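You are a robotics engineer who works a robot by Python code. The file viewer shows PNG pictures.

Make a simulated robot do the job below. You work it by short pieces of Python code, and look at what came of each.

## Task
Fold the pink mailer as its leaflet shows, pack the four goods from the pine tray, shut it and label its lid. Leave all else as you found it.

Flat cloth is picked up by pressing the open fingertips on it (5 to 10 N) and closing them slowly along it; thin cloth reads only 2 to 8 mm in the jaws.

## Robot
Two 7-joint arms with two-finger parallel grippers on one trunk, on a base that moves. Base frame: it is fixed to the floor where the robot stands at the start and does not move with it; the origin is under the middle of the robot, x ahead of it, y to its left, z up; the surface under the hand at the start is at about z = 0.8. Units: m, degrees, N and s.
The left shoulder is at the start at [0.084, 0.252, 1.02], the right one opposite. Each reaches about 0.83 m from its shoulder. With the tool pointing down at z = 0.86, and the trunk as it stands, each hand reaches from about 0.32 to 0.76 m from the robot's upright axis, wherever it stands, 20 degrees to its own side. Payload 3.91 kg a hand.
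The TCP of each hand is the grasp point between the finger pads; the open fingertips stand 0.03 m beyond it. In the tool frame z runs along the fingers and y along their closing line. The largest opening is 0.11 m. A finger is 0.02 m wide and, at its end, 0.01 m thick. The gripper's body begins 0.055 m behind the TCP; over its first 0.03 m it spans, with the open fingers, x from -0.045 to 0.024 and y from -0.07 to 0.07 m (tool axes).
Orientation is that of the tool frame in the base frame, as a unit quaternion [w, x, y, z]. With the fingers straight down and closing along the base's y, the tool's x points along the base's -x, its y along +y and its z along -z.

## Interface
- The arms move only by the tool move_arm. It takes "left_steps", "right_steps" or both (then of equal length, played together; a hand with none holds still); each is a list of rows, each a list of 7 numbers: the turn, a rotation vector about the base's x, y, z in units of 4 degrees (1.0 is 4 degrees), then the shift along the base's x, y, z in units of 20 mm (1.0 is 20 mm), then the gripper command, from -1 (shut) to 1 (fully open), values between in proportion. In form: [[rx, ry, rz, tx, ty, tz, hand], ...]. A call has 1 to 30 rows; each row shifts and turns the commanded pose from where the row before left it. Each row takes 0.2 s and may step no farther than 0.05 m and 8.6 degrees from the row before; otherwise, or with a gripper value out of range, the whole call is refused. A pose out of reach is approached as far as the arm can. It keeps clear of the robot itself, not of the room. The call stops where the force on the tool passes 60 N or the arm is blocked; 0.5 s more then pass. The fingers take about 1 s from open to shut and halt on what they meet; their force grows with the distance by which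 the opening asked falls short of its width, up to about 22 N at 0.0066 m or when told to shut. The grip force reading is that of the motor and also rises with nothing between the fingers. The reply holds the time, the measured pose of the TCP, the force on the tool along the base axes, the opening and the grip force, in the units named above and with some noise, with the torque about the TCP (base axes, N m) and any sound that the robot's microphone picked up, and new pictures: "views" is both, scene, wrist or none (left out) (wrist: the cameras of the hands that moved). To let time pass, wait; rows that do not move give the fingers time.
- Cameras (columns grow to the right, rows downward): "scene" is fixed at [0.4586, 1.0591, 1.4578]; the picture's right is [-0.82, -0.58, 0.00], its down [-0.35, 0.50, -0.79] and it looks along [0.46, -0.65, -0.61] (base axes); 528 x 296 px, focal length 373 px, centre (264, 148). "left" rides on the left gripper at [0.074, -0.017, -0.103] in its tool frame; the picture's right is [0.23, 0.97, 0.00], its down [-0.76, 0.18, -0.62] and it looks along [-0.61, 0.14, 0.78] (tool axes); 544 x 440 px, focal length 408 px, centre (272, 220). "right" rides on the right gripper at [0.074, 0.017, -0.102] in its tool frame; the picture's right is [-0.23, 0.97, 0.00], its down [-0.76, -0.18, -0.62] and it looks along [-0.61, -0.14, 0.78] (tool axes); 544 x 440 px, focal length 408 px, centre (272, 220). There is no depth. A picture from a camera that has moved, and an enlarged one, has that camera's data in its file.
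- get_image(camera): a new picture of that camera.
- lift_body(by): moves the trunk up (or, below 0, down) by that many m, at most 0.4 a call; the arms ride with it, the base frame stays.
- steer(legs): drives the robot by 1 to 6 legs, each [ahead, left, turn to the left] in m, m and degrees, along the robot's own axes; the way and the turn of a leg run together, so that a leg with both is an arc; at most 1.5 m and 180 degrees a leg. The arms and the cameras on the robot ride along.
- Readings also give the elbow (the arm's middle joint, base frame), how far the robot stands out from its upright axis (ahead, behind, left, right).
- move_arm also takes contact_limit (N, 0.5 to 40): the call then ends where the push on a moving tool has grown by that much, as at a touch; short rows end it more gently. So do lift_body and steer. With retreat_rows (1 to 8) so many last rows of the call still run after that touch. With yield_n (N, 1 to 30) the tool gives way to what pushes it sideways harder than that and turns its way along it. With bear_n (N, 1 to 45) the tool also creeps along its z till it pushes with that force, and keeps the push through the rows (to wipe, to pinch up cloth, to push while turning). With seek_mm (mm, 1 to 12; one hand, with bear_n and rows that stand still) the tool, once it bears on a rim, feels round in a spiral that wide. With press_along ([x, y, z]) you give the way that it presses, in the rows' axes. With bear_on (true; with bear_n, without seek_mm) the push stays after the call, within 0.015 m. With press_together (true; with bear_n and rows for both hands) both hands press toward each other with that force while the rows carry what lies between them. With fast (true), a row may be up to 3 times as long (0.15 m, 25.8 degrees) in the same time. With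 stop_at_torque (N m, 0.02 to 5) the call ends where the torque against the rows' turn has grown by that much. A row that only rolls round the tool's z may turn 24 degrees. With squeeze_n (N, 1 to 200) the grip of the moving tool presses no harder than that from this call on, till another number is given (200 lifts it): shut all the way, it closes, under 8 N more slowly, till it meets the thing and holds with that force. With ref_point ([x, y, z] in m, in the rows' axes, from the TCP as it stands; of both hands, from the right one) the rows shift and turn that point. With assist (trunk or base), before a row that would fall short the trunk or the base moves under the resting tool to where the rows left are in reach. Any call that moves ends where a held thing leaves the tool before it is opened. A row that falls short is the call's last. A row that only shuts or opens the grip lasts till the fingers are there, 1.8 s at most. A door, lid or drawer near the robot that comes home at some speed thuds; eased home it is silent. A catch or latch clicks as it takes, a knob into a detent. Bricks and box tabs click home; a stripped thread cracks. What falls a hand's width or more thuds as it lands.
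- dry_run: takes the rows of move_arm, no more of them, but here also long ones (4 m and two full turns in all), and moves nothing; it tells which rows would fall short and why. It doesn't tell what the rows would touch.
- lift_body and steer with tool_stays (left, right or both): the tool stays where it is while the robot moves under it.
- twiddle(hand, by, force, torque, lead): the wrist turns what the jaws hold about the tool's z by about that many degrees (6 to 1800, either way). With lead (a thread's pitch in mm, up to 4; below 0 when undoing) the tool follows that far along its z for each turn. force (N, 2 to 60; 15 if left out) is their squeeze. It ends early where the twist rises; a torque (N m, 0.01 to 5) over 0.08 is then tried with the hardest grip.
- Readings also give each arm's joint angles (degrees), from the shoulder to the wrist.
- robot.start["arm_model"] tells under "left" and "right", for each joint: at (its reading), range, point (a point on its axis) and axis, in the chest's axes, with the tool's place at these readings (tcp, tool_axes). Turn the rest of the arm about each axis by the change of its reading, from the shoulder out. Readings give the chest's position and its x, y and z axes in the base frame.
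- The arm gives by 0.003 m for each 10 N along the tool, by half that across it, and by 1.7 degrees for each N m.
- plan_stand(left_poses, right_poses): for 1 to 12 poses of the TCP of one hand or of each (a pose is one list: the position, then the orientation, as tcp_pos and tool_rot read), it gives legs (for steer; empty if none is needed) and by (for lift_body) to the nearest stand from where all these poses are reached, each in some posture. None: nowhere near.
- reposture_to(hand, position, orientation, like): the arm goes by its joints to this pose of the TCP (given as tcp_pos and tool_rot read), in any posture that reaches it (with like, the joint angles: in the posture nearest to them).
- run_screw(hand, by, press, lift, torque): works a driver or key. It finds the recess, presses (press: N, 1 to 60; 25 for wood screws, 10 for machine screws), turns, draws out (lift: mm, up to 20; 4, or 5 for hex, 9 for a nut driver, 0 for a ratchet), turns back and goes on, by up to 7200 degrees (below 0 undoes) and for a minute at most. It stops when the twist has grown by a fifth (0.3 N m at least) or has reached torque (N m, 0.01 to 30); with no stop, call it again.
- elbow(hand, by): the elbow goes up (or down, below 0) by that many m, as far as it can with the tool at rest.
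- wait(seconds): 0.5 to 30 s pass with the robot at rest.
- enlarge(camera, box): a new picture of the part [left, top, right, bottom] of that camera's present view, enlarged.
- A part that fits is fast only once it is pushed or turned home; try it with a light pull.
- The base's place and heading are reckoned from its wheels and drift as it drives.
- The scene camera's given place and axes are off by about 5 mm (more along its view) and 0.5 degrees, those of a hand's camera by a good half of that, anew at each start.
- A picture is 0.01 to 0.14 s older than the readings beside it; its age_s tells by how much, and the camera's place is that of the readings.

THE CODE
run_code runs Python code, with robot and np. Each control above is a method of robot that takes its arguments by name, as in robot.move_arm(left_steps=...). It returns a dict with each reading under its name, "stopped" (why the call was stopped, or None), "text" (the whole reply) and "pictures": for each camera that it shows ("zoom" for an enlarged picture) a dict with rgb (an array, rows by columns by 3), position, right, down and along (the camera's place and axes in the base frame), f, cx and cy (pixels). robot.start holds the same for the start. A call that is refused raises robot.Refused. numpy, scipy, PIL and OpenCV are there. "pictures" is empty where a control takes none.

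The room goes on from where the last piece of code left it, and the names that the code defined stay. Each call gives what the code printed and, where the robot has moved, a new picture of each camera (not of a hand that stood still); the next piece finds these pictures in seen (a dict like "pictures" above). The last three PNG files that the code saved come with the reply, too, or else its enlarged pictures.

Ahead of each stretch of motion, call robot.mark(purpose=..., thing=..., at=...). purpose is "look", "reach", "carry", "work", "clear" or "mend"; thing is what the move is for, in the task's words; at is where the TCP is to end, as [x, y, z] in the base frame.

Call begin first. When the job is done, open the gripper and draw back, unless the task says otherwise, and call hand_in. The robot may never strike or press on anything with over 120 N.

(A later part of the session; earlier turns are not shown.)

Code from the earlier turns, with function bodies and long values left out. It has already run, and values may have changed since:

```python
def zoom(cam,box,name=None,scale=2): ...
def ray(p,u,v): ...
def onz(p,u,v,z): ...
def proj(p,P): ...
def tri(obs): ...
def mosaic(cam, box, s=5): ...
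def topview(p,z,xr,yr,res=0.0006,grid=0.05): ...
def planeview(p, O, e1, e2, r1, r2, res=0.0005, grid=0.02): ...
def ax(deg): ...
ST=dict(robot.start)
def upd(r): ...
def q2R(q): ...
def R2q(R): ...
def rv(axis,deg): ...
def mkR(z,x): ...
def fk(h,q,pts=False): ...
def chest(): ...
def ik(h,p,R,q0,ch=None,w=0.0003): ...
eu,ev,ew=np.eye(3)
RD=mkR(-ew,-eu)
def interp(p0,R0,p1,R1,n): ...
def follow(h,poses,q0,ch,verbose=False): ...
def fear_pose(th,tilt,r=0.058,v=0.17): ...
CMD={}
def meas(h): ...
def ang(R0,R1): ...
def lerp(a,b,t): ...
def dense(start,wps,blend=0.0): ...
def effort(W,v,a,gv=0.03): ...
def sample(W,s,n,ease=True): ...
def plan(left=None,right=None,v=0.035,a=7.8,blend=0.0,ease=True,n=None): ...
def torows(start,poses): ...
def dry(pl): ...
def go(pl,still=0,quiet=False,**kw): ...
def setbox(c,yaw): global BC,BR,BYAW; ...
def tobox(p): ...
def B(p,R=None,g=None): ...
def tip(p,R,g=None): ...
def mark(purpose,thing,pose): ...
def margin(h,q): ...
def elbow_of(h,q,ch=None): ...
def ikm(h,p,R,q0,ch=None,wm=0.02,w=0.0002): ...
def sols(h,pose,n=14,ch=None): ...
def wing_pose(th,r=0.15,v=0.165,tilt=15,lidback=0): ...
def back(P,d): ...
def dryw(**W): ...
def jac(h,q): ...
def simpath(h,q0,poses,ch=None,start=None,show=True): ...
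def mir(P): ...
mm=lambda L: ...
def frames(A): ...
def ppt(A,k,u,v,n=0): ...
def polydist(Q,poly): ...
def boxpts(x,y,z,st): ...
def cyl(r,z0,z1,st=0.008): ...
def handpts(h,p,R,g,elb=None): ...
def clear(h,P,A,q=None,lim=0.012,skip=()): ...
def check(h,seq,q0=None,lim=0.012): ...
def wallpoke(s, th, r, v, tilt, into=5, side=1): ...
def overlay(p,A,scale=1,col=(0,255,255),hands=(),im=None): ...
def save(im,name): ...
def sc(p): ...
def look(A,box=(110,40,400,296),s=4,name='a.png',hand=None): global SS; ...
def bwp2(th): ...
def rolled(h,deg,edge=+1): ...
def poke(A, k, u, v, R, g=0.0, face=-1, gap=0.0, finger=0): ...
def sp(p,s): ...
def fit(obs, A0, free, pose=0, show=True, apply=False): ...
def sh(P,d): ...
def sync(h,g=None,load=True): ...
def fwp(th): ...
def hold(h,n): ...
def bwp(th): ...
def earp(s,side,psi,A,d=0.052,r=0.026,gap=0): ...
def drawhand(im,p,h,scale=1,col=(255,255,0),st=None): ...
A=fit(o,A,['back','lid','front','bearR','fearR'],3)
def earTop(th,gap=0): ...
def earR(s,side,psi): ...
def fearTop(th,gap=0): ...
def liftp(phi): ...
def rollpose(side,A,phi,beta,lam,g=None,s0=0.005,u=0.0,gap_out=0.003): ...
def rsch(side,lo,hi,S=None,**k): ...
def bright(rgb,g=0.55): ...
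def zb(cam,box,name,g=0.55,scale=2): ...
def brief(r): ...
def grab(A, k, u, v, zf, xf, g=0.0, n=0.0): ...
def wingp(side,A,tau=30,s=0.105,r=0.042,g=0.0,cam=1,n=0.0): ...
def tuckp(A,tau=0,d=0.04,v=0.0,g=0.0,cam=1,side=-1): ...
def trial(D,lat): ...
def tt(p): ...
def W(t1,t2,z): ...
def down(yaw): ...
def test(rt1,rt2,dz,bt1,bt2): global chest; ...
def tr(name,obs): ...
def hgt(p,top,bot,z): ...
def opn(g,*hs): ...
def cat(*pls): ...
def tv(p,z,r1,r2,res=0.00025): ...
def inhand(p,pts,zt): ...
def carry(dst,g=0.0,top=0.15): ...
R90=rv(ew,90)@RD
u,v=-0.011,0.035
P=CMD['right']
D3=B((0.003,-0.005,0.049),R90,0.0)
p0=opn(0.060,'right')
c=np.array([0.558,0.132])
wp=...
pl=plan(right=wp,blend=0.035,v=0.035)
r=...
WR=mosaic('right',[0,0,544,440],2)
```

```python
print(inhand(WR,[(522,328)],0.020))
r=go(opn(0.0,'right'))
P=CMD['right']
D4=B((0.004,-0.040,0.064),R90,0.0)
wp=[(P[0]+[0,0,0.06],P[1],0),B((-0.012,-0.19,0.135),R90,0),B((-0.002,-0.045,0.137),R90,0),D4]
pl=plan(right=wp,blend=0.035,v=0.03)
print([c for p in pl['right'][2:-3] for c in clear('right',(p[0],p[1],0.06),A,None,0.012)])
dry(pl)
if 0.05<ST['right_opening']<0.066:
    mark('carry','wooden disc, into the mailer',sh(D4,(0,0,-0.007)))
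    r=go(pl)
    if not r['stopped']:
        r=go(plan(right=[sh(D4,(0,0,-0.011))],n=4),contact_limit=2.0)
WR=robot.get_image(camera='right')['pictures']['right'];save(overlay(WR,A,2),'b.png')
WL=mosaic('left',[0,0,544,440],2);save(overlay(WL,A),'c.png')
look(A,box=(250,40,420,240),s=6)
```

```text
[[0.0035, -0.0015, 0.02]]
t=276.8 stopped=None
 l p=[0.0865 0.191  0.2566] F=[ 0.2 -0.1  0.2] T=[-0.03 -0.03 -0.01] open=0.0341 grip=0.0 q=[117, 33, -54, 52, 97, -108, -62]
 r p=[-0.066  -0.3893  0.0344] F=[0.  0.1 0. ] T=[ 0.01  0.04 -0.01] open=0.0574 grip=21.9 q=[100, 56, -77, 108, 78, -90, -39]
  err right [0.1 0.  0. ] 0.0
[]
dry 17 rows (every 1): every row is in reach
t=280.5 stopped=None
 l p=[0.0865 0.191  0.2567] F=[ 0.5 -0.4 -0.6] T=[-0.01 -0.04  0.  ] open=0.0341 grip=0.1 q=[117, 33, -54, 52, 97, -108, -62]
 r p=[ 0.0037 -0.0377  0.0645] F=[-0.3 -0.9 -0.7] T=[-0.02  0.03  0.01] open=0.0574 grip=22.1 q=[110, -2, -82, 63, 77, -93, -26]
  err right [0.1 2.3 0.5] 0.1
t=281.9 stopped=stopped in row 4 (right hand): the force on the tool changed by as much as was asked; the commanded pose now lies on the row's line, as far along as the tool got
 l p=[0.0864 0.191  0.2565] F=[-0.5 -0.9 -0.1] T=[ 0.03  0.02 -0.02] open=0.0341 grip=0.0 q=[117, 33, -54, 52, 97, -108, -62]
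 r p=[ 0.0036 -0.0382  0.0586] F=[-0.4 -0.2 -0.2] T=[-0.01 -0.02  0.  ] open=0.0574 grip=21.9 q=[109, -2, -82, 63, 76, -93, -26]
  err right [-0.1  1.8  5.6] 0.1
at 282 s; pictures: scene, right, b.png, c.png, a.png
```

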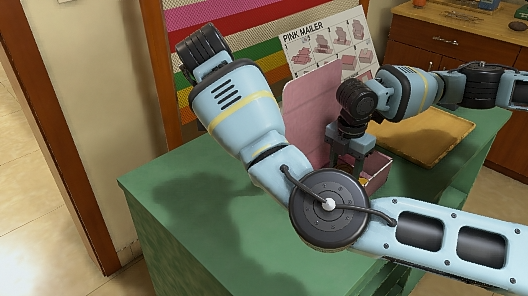

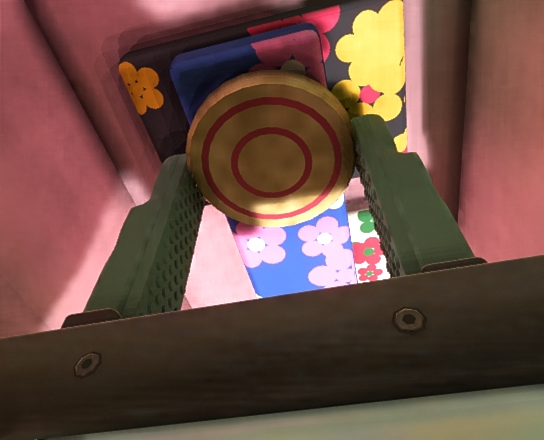

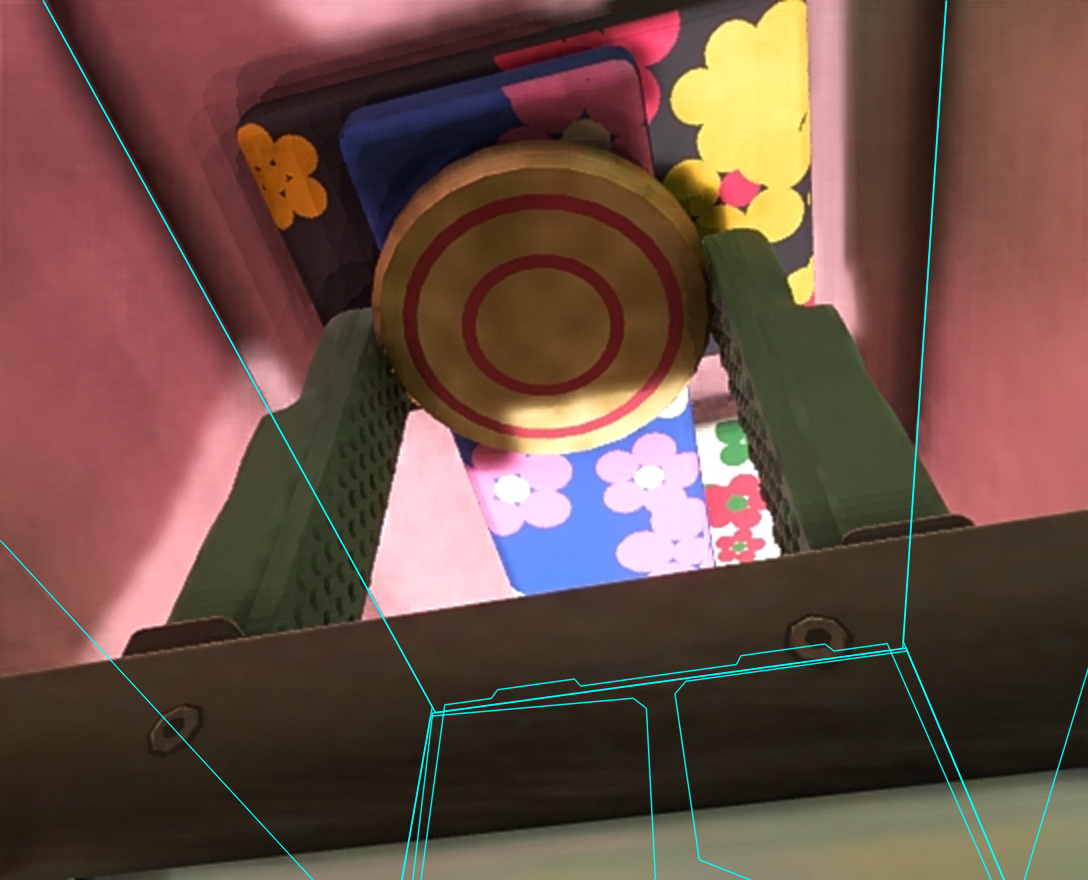

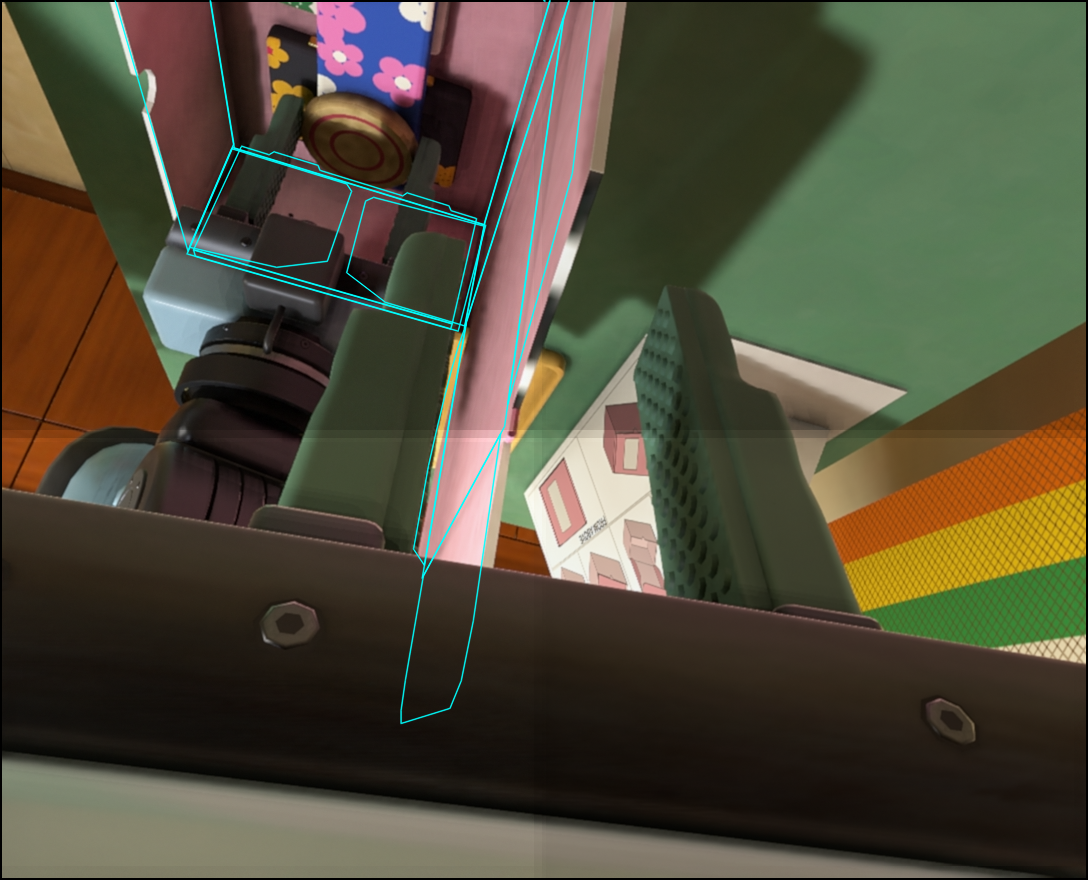

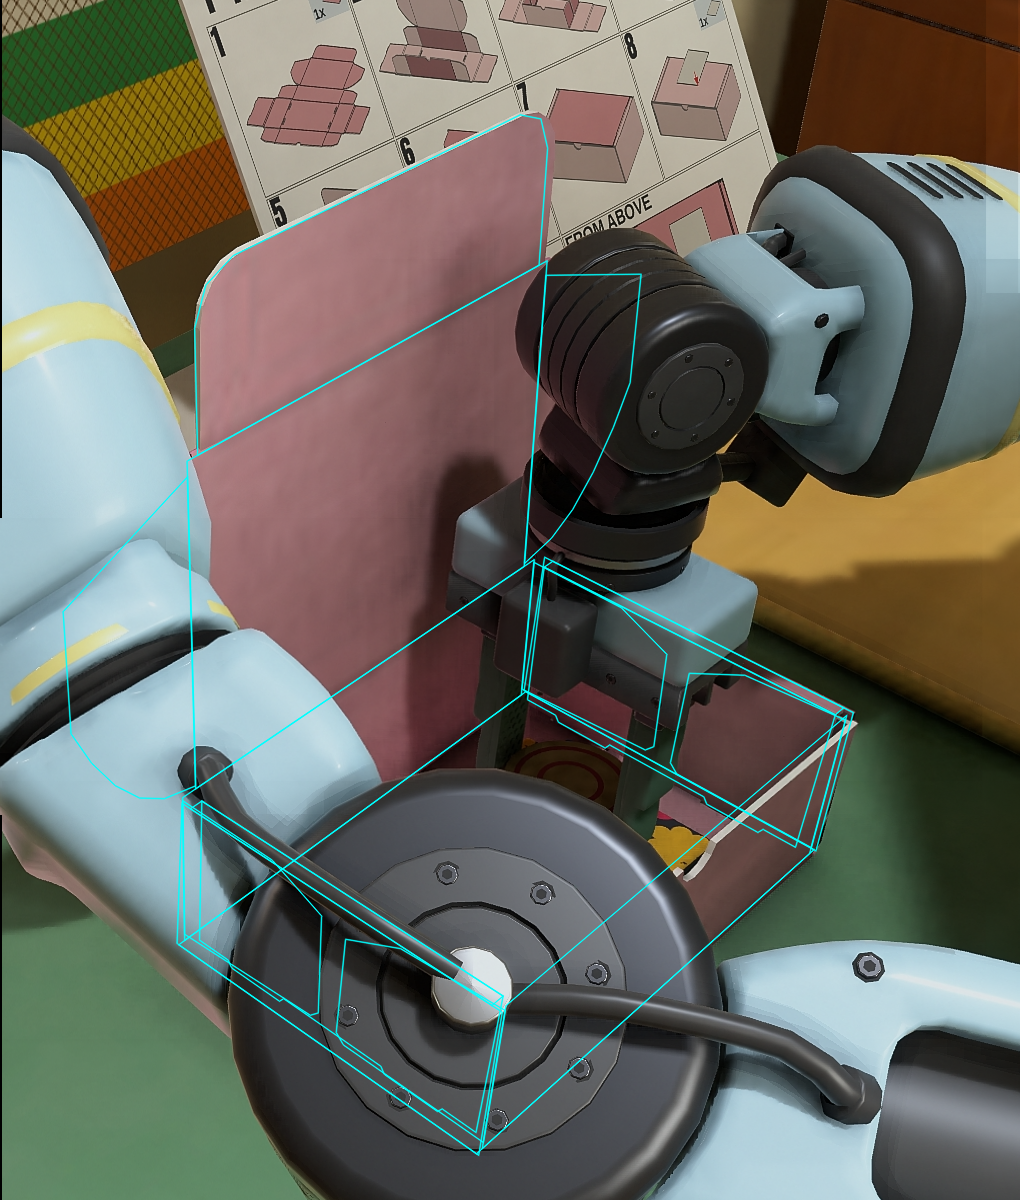

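```python
S1=SS
obs=[(WL,'wingL',272,174.5,596,174,0),(WL,'wingL',295,107.5,516,405,0),(WL,'lid',301.5,107.5,511,438,0),
     (S1,'lid',301.5,107.5,192,455,0),(S1,'front',-153.5,-115,857,722,0),(S1,'front',-153.5,115,505,1008,0)]
A2=fit(obs,A,['lid','wingL'],pose=3)
A2=fit(obs[:4],A,['lid','wingL'],pose=0)
zb('scene',[275,50,365,110],'a.png',g=0.8)
```

```text
{'back': 87.0, 'front': 90.0, 'fearR': 90.0, 'fearL': 90.0, 'sideL': 90.0, 'lid': -2.2, 'bearL': 90.0, 'bearR': 90.0, 'wingL': 0.6, 'wingR': 2.9, 'sideR': 90.0, 'spineR': 90.0, 'innerR': 90.0, 'spineL': 90.0, 'innerL': 90.0} pose(u,v,yaw,w) [-2.9  0.4 -0.9] res [-2.  8. -2.  2.  0. -9. -7.  3. -2.  0.  1.  2.]
{'back': 87.0, 'front': 90.0, 'fearR': 90.0, 'fearL': 90.0, 'sideL': 90.0, 'lid': -1.7, 'bearL': 90.0, 'bearR': 90.0, 'wingL': -0.1, 'wingR': 2.9, 'sideR': 90.0, 'spineR': 90.0, 'innerR': 90.0, 'spineL': 90.0, 'innerL': 90.0} pose(u,v,yaw,w) [] res [ -1.   5.  -2.   1.   0. -10.  -9.   5.]
at 282 s; pictures: a.png
```

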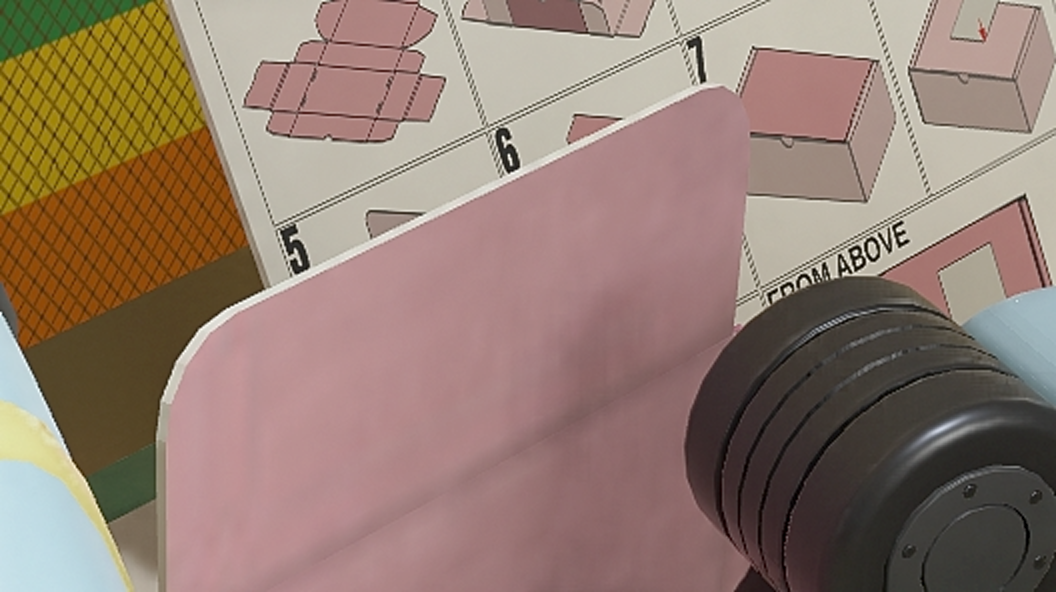

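```python
A.update(lid=-1.7,wingL=0.0,wingR=1.0,tuck=1.0)
Tg=tuckp(A,45,0.04,-0.07,0.03);Tpre=back(Tg,0.05)
p0=opn(0.068,'right')
rseq=[B((0.0,-0.04,0.12),R90,0.068),(B((-0.005,-0.115,0.29))[0],lerp((0,BR@R90,0),(0,Tg[1],0),0.8)[1],0.04),back(sh(Tg,(-0.01,0,0)),0.065),Tpre]
pl=plan(right=rseq,blend=0.04,v=0.035)
n=len(pl['right'])
Lg=wingp(1,A,30,g=0.026)
pl['left']=[CMD['left']]*(n-7)+plan(left=[Lg],n=7)['left']
check('right',[(p,A) for p in pl['right']],lim=0.015)
check('left',[(p,A) for p in pl['left'][-4:]],lim=0.015)
dry(pl)
AA=dict(A,tuck=112)
check('right',[(Tg,A)]+[(tuckp(dict(A,tuck=a),45,0.04,-0.07,0.003),dict(A,tuck=a)) for a in (20,40,60,80,100,112)],lim=0.02)
dryw(right=rseq+[tuckp(dict(A,tuck=a),45,0.04,-0.07,0.003) for a in (0,20,40,60,80,100,112)],left=[Lg]*11)
```

```text
[ 0.003 -0.039  0.074] [110, -2, -81, 64, 77, -94, -25]  body/lid 10
[ 0.001 -0.04   0.102] [113, -1, -79, 65, 79, -97, -25]  body/lid 14
[-0.    -0.048  0.135] [114, 1, -76, 69, 81, -98, -24]  
[-0.001 -0.06   0.166] [115, 6, -72, 74, 84, -97, -23]  
[-0.002 -0.074  0.197] [115, 10, -67, 77, 88, -96, -23]  
[-0.003 -0.088  0.228] [114, 14, -63, 80, 91, -95, -23]  
[-0.004 -0.101  0.258] [114, 17, -58, 82, 95, -94, -24]  
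[ 0.006 -0.114  0.287] [114, 18, -54, 80, 98, -93, -26]  
[ 0.032 -0.124  0.307] [116, 17, -52, 72, 100, -93, -32]  
[ 0.062 -0.131  0.32 ] [118, 14, -51, 61, 100, -94, -39]  
[ 0.089 -0.134  0.329] [121, 11, -50, 49, 101, -94, -46]  
[ 0.099 -0.127  0.322] [122, 8, -51, 44, 100, -94, -49]  
[0.09  0.176 0.228] [115, 32, -55, 53, 96, -105, -63]  f+/wingL 11
[0.091 0.172 0.222] [114, 32, -55, 53, 96, -105, -64]  f+/wingL 11, f-/wingL 14
[0.091 0.168 0.215] [113, 32, -55, 53, 96, -104, -64]  f+/wingL 11, f-/wingL 13
[0.091 0.164 0.208] [113, 31, -55, 53, 96, -104, -64]  f+/wingL 11, f-/wingL 11
dry 12 rows (every 1): every row is in reach
[ 0.097 -0.091  0.287] [118, 6, -53, 46, 99, -89, -47]  f+/tuck 13, f-/tuck 13
[ 0.077 -0.091  0.285] [112, 16, -54, 73, 90, -76, -44]  f+/tuck -0, f-/tuck -0
[ 0.057 -0.091  0.276] [107, 23, -56, 93, 76, -64, -42]  f+/tuck -0, f-/tuck -0
[ 0.042 -0.091  0.261] [101, 28, -59, 106, 55, -53, -41]  f+/tuck -0, f-/tuck -0
[ 0.033 -0.091  0.241] [91, 30, -59, 113, 31, -42, -42]  f+/tuck -0, f-/tuck -0
[ 0.032 -0.091  0.22 ] [79, 29, -56, 112, 6, -27, -46]  f+/tuck -0, f-/tuck -0
[ 0.034 -0.091  0.208] [71, 25, -52, 108, -7, -15, -49]  f+/tuck 0, f-/tuck -0
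every row is in reach
at 282 s; pictures: scene
```

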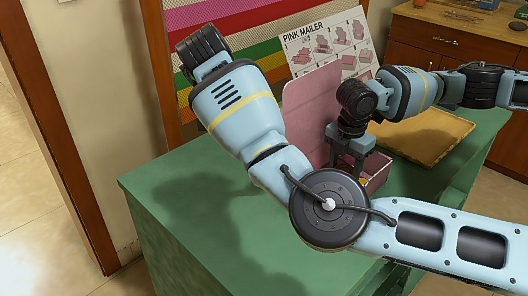

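```python
p0['left']=[CMD['left']]
mark('reach','tuck flap and left wing of the lid',Tpre)
r=go(cat(p0,pl),still=1)
WR=mosaic('right',[0,0,544,440],2);save(overlay(WR,A),'b.png')
WL=mosaic('left',[0,0,544,440],2);save(overlay(WL,A),'c.png')
look(A,box=(250,20,420,240),s=5)
```

```text
t=285.7 stopped=None
 l p=[0.0882 0.1632 0.2078] F=[-0.8  0.2 -0.2] T=[ 0.04  0.03 -0.04] open=0.0256 grip=0.1 q=[112, 32, -55, 54, 96, -104, -63]
 r p=[ 0.1001 -0.1272  0.3222] F=[ 1.1 -0.  -0.1] T=[-0.01 -0.02 -0.04] open=0.0304 grip=0.0 q=[121, 8, -50, 44, 99, -94, -48]
  err right [ 1.1 -0.8 -0.1] 0.4
  err left [-3.2 -0.8 -0.1] 0.3
at 286 s; pictures: scene, right, left, b.png, c.png, a.png
```

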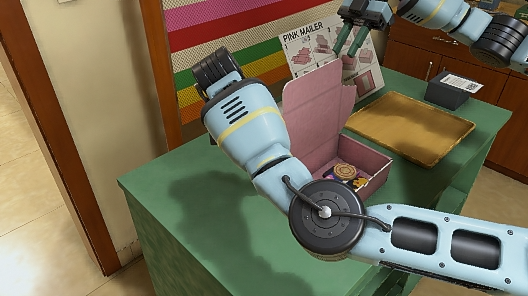

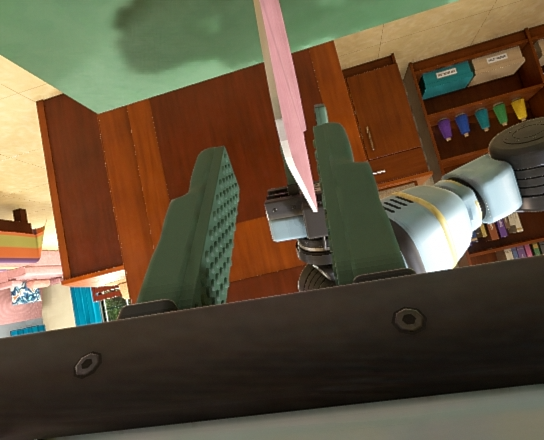

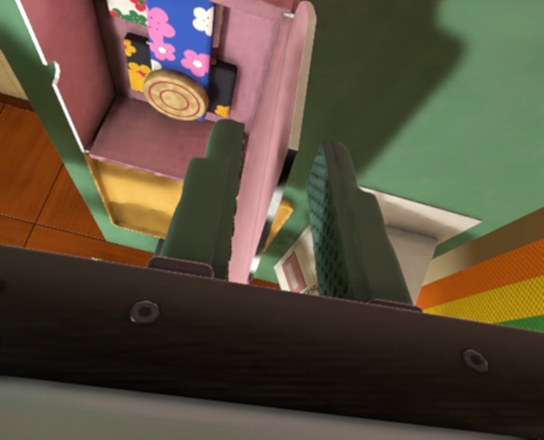

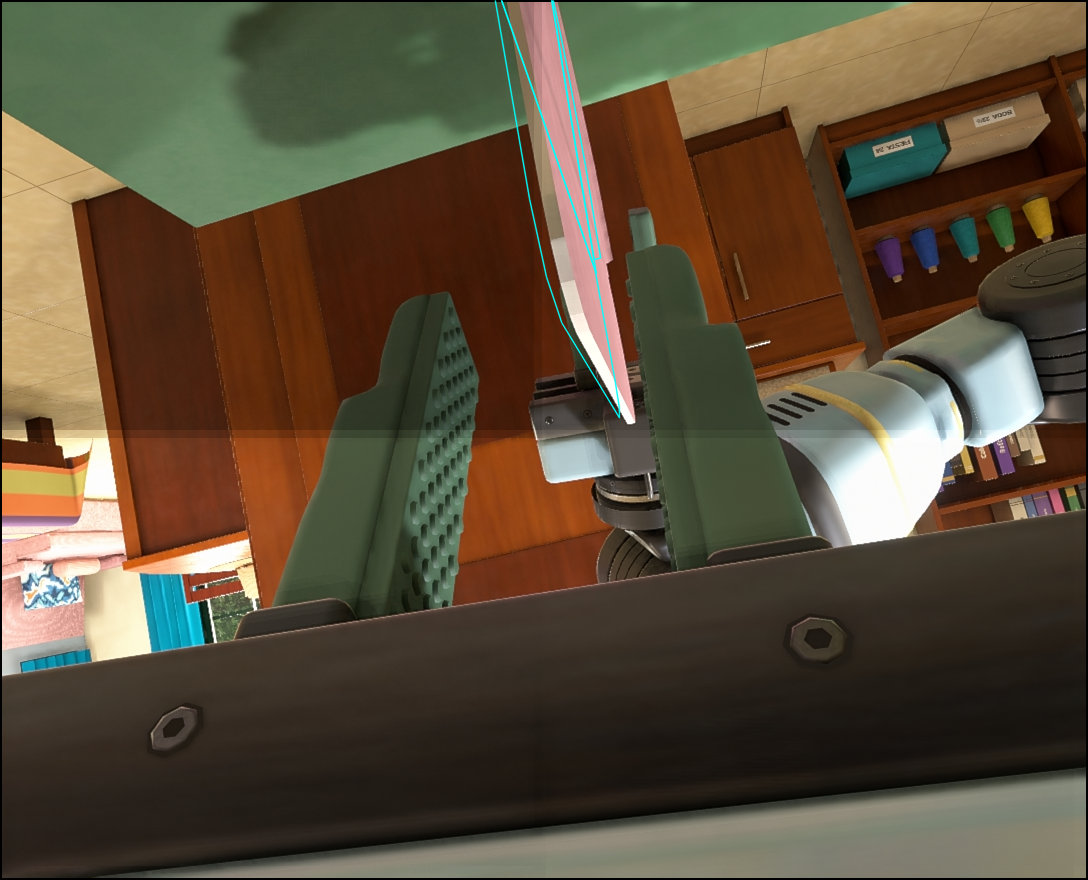

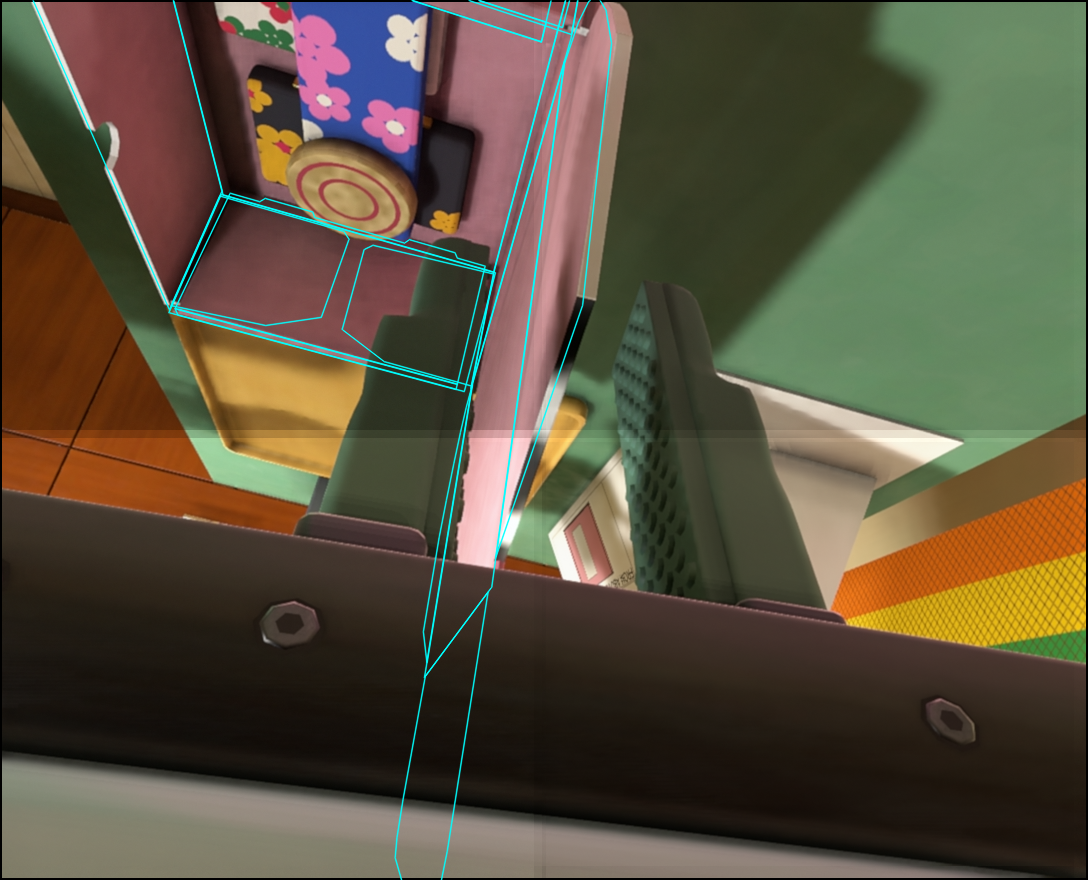

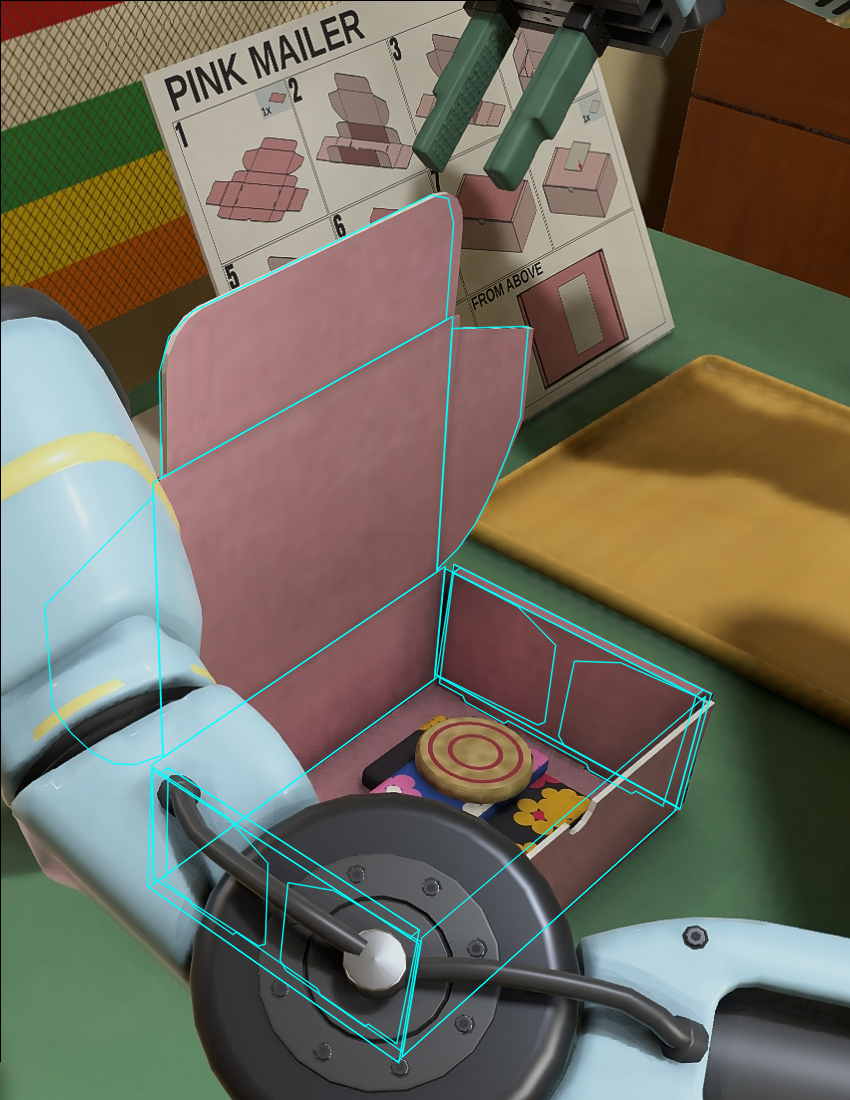

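```python
setbox(BC+BR@np.array([-0.0012,0,0]),BYAW-0.6);A.update(lid=-1.8,tuck=1.5)
sync('left');sync('right')
Tg=tuckp(A,45,0.04,-0.07,0.02)
pl=plan(right=[Tg],left=[wingp(1,A,30,g=0.012)],v=0.018)
pl=cat(pl,{'right':[(Tg[0],Tg[1],0.0)],'left':[wingp(1,A,30,g=0.0)]})
mark('reach','tuck flap and left wing of the lid',Tg)
r=go(pl,still=2)
look(A,box=(250,20,420,240),s=5,hand=['right','left'])
```

```text
t=288.1 stopped=None
 l p=[0.0925 0.1638 0.2081] F=[-1.4  0.9  0.2] T=[-0.02 -0.1  -0.07] open=0.0020 grip=22.2 q=[112, 31, -54, 52, 96, -104, -65]
 r p=[ 0.0934 -0.0896  0.2856] F=[ 1.5 -0.7  0.1] T=[-0.01 -0.02 -0.31] open=0.0024 grip=22.0 q=[116, 7, -51, 51, 97, -88, -44]
  err left [ 1.  -0.9  0.2] 0.6
  err right [-2.7  2.2 -1.4] 0.3
at 288 s; pictures: scene, right, left, a.png, b.png, c.png
```

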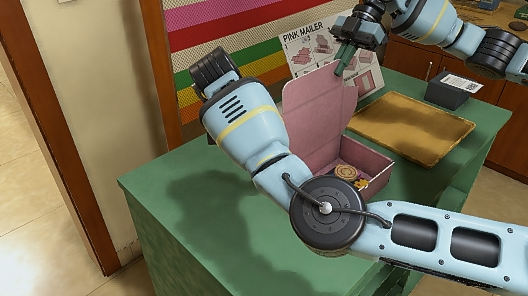

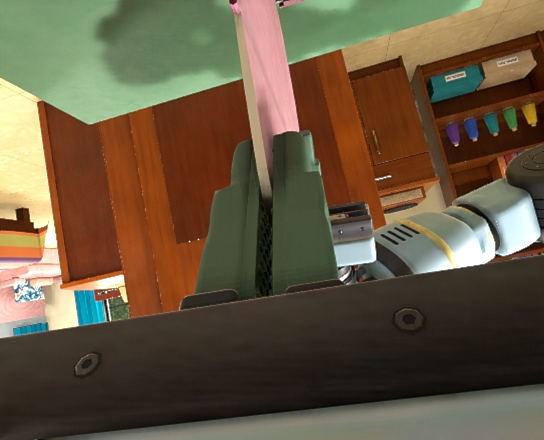

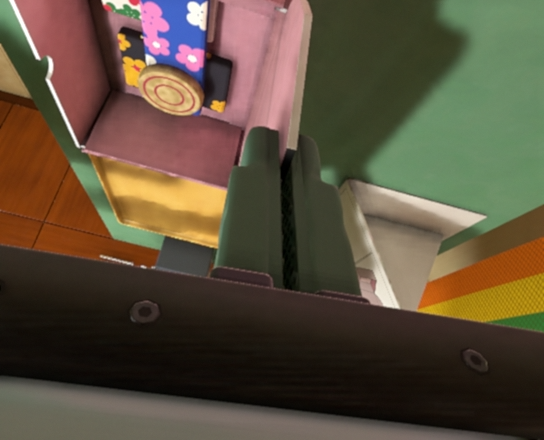

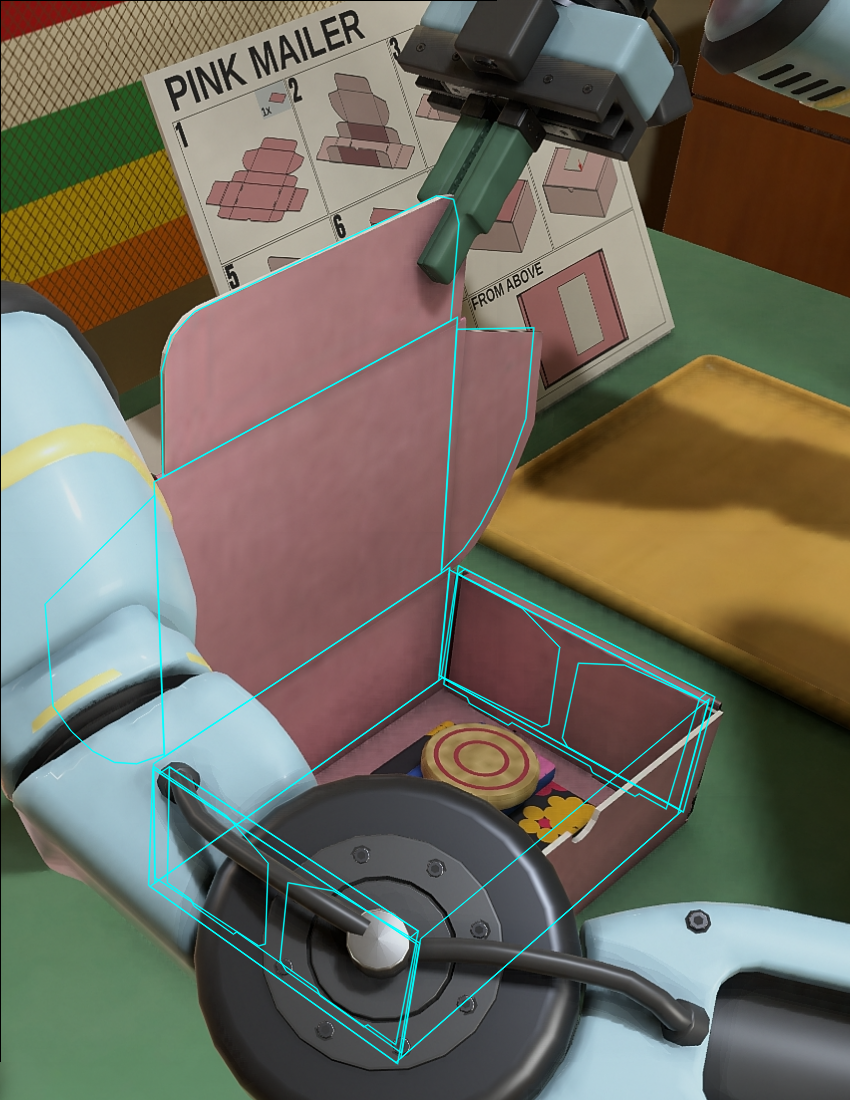

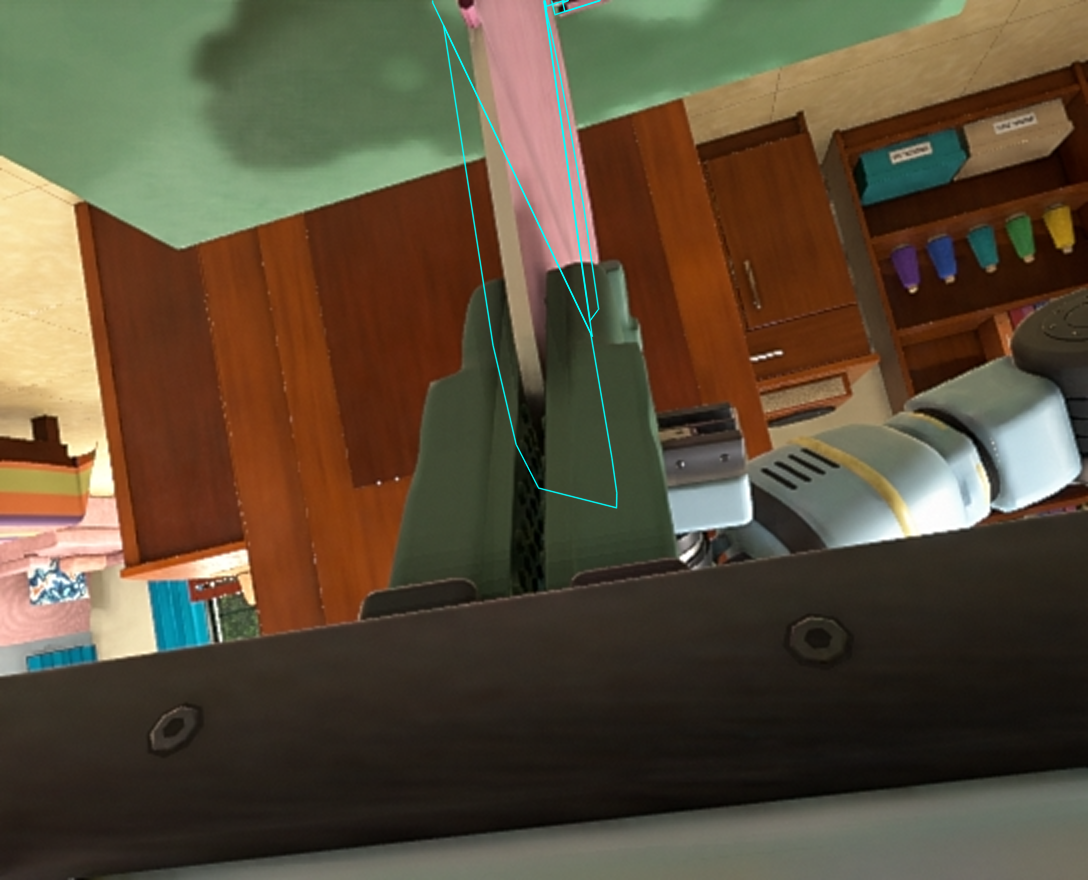

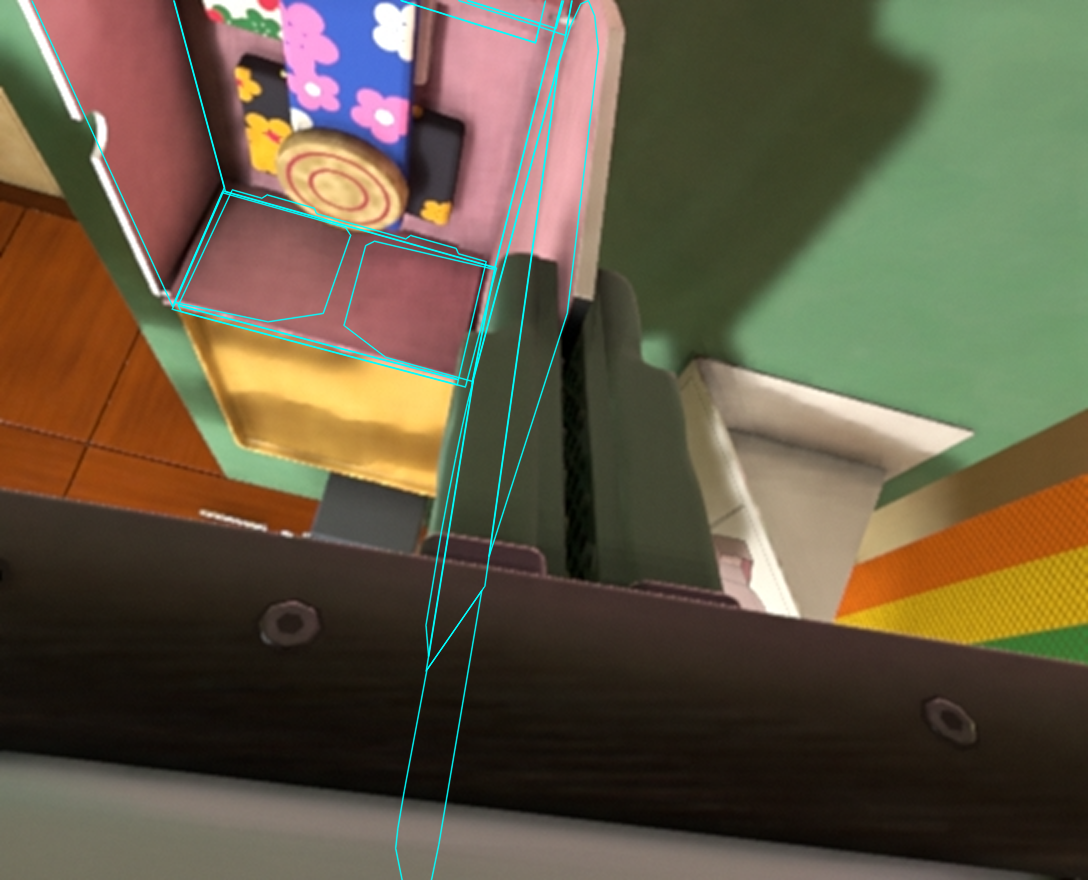

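```python
def yawbox(d,about):
    P=B((about[0],about[1],0))[0];R=rv(ew,d);setbox(P+R@(BC-P),BYAW+d)
yawbox(-0.9,(0.092,0.09))
def turn(P,c,axis,deg,d=(0,0,0)):
    R=rv(axis,deg);return (c+R@(P[0]-c)+np.asarray(d,float),R@P[1],P[2])
print(np.round(tobox(meas('right')[0]),4),np.round(tobox(tuckp(A,45,0.04,-0.07)[0]),4),np.round(tobox(meas('left')[0]),4),np.round(tobox(wingp(1,A,30)[0]),4))
cT=B(ppt(A,'lid',0.3015,-0.08))[0];axT=BR@np.array([0,-1.0,0])
off=CMD['right'][0]-meas('right')[0]
Pm=(meas('right')[0],tuckp(A,45)[1],0.0)
TK=[turn(Pm,cT,axT,a,off+np.array([0,0,0.001*a/110])) for a in np.arange(0,116,5)]
pl=plan(right=TK[1:12],v=0.02,a=6)
mark('work','tuck flap of the lid',TK[22])
r=go(pl,still=2)
look(dict(A,tuck=56.5),box=(250,20,420,240),s=5)
```

```text
[ 0.0962 -0.0896  0.2856] [ 0.0965 -0.0912  0.287 ] [0.0914 0.1638 0.2081] [0.0914 0.1645 0.2079]
t=290.8 stopped=None
 l p=[0.0904 0.1627 0.2087] F=[-0.3 -0.2  0.1] T=[ 0.03 -0.24  0.02] open=0.0023 grip=21.5 q=[112, 31, -54, 52, 96, -104, -65]
 r p=[ 0.0474 -0.0906  0.2629] F=[0.1 0.7 1.3] T=[-0.05  0.14  0.04] open=0.0024 grip=22.1 q=[101, 27, -57, 105, 57, -56, -39]
  err right [-1.5  0.9 -1.8] 0.2
at 291 s; pictures: scene, right, a.png
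```

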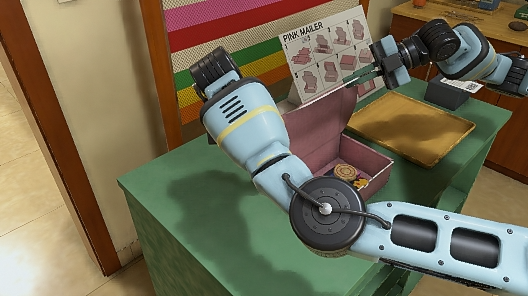

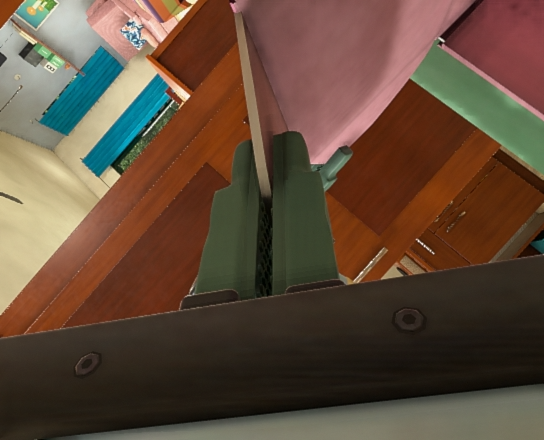

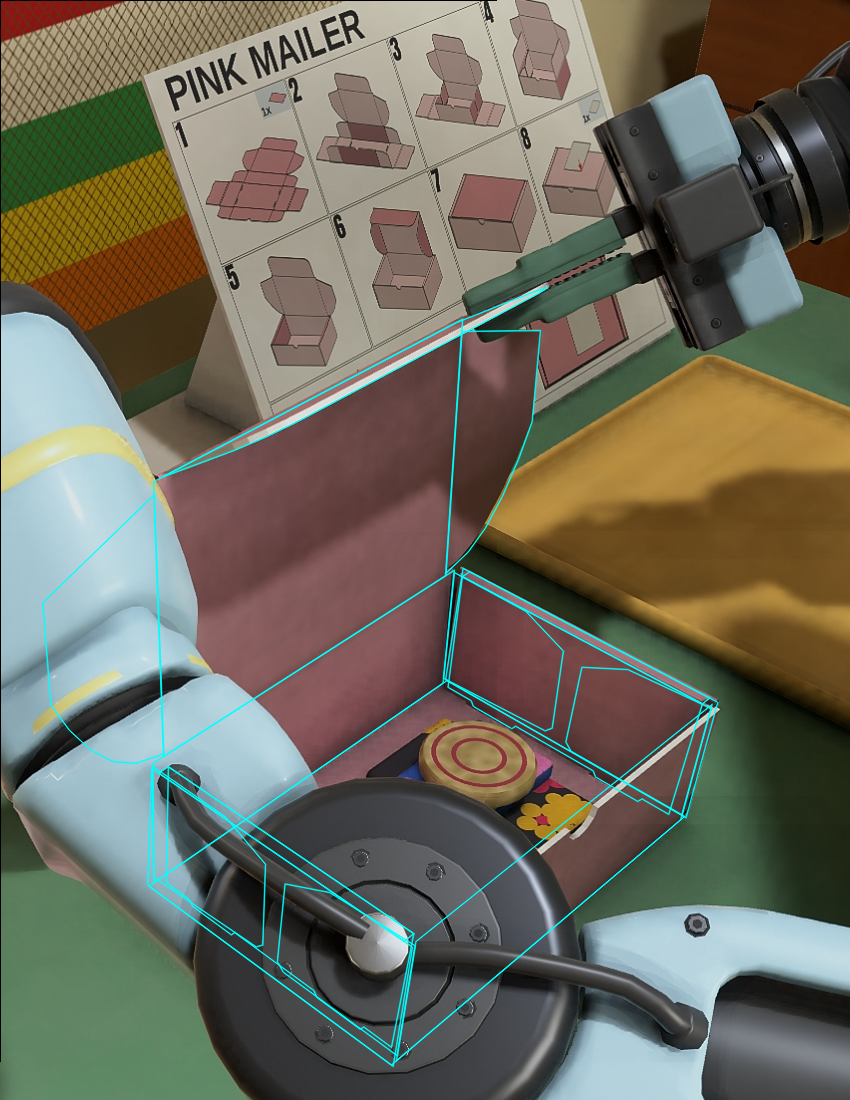

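```python
pl=plan(right=TK[12:23],v=0.02,a=6)
r=go(pl,still=2)
look(dict(A,tuck=111.5),box=(250,20,420,240),s=5)
AA=dict(A,tuck=45)
P45=TK[9]
Rg=wingp(-1,AA,30,g=0.026);Rpre=back(Rg,0.05)
rseq=[back((P45[0],P45[1],0.025),0.05),(sh(Rpre,(-0.012,-0.005,0.008))[0],lerp((0,P45[1],0),(0,Rg[1],0),0.75)[1],0.03),Rpre]
save_=CMD['right'];CMD['right']=(P45[0],P45[1],0.025)
pl2=plan(right=rseq,v=0.025,blend=0.02);CMD['right']=save_
check('right',[(p,AA) for p in pl2['right']],lim=0.015)
```

```text
t=293.5 stopped=None
 l p=[0.0905 0.163  0.2087] F=[0.  0.7 0.3] T=[ 0.05 -0.24  0.05] open=0.0023 grip=21.9 q=[112, 31, -54, 52, 96, -104, -65]
 r p=[ 0.0365 -0.0897  0.2104] F=[ 0.2 -0.2  0.2] T=[ 0.11  0.15 -0.05] open=0.0024 grip=22.4 q=[72, 25, -53, 109, -10, -19, -46]
  err right [-2.   1.9 -0.5] 0.3
[ 0.051 -0.098  0.278] [107, 28, -60, 100, 70, -59, -38]  f+/tuck 9, f-/tuck 13
[ 0.042 -0.112  0.288] [108, 30, -59, 103, 71, -60, -37]  f+/tuck 9, f-/tuck 13
[ 0.039 -0.132  0.293] [109, 32, -58, 102, 76, -64, -38]  f+/tuck 15
[ 0.047 -0.147  0.287] [111, 31, -58, 97, 82, -68, -39]  
[ 0.057 -0.16   0.279] [112, 31, -58, 92, 87, -73, -41]  
[ 0.066 -0.173  0.271] [113, 29, -59, 85, 91, -78, -42]  
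[ 0.076 -0.186  0.264] [115, 27, -59, 78, 95, -84, -43]  
[ 0.084 -0.192  0.257] [116, 24, -61, 69, 97, -89, -44]  
[ 0.09  -0.191  0.253] [118, 20, -62, 61, 99, -93, -45]  
[ 0.094 -0.189  0.251] [119, 18, -62, 56, 100, -96, -45]
at 294 s; pictures: scene, right, a.png
```

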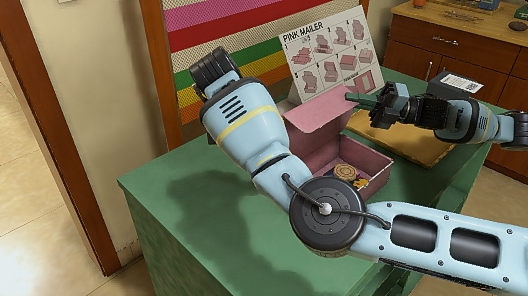

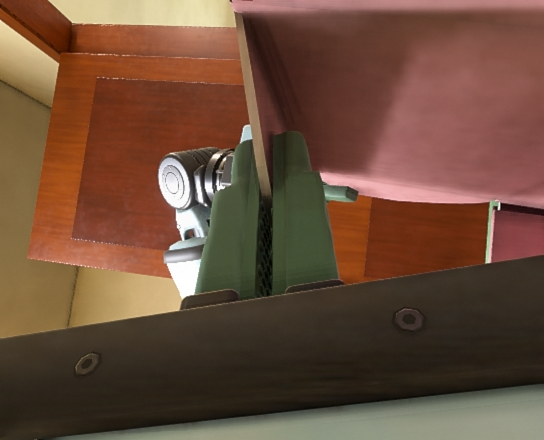

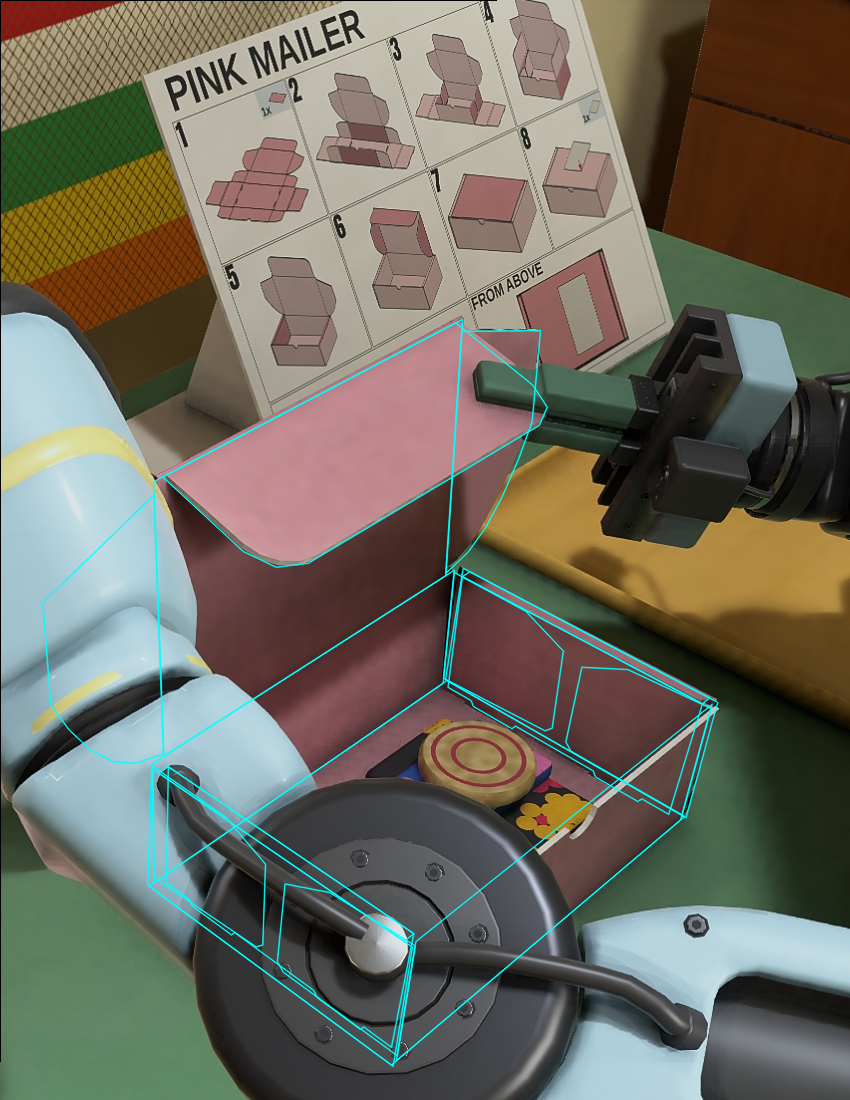

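```python
back_=TK[21:8:-1]
back_=[(p,R,0.0 if i<9 else 0.006*(i-8)) for i,(p,R,g) in enumerate(back_)]
pl=plan(right=back_+rseq,v=0.025,a=7.5,blend=0.012)
print(len(pl['right']))
mark('reach','right wing of the lid',Rg)
r=go(pl,still=1)
WR=mosaic('right',[0,0,544,440],2);save(overlay(WR,AA),'b.png')
look(AA,box=(250,20,420,240),s=5)
```

```text
19
t=297.7 stopped=None
 l p=[0.0904 0.1628 0.2087] F=[-0.5 -0.   0.4] T=[-0.07 -0.04  0.04] open=0.0021 grip=22.3 q=[113, 31, -54, 52, 96, -105, -65]
 r p=[ 0.0923 -0.1917  0.2503] F=[-0.5 -0.  -0.3] T=[-0.03 -0.02  0.04] open=0.0259 grip=0.0 q=[118, 18, -60, 57, 98, -97, -45]
  err right [-1.7 -1.9 -0.9] 0.5
at 298 s; pictures: scene, right, b.png, a.png
```

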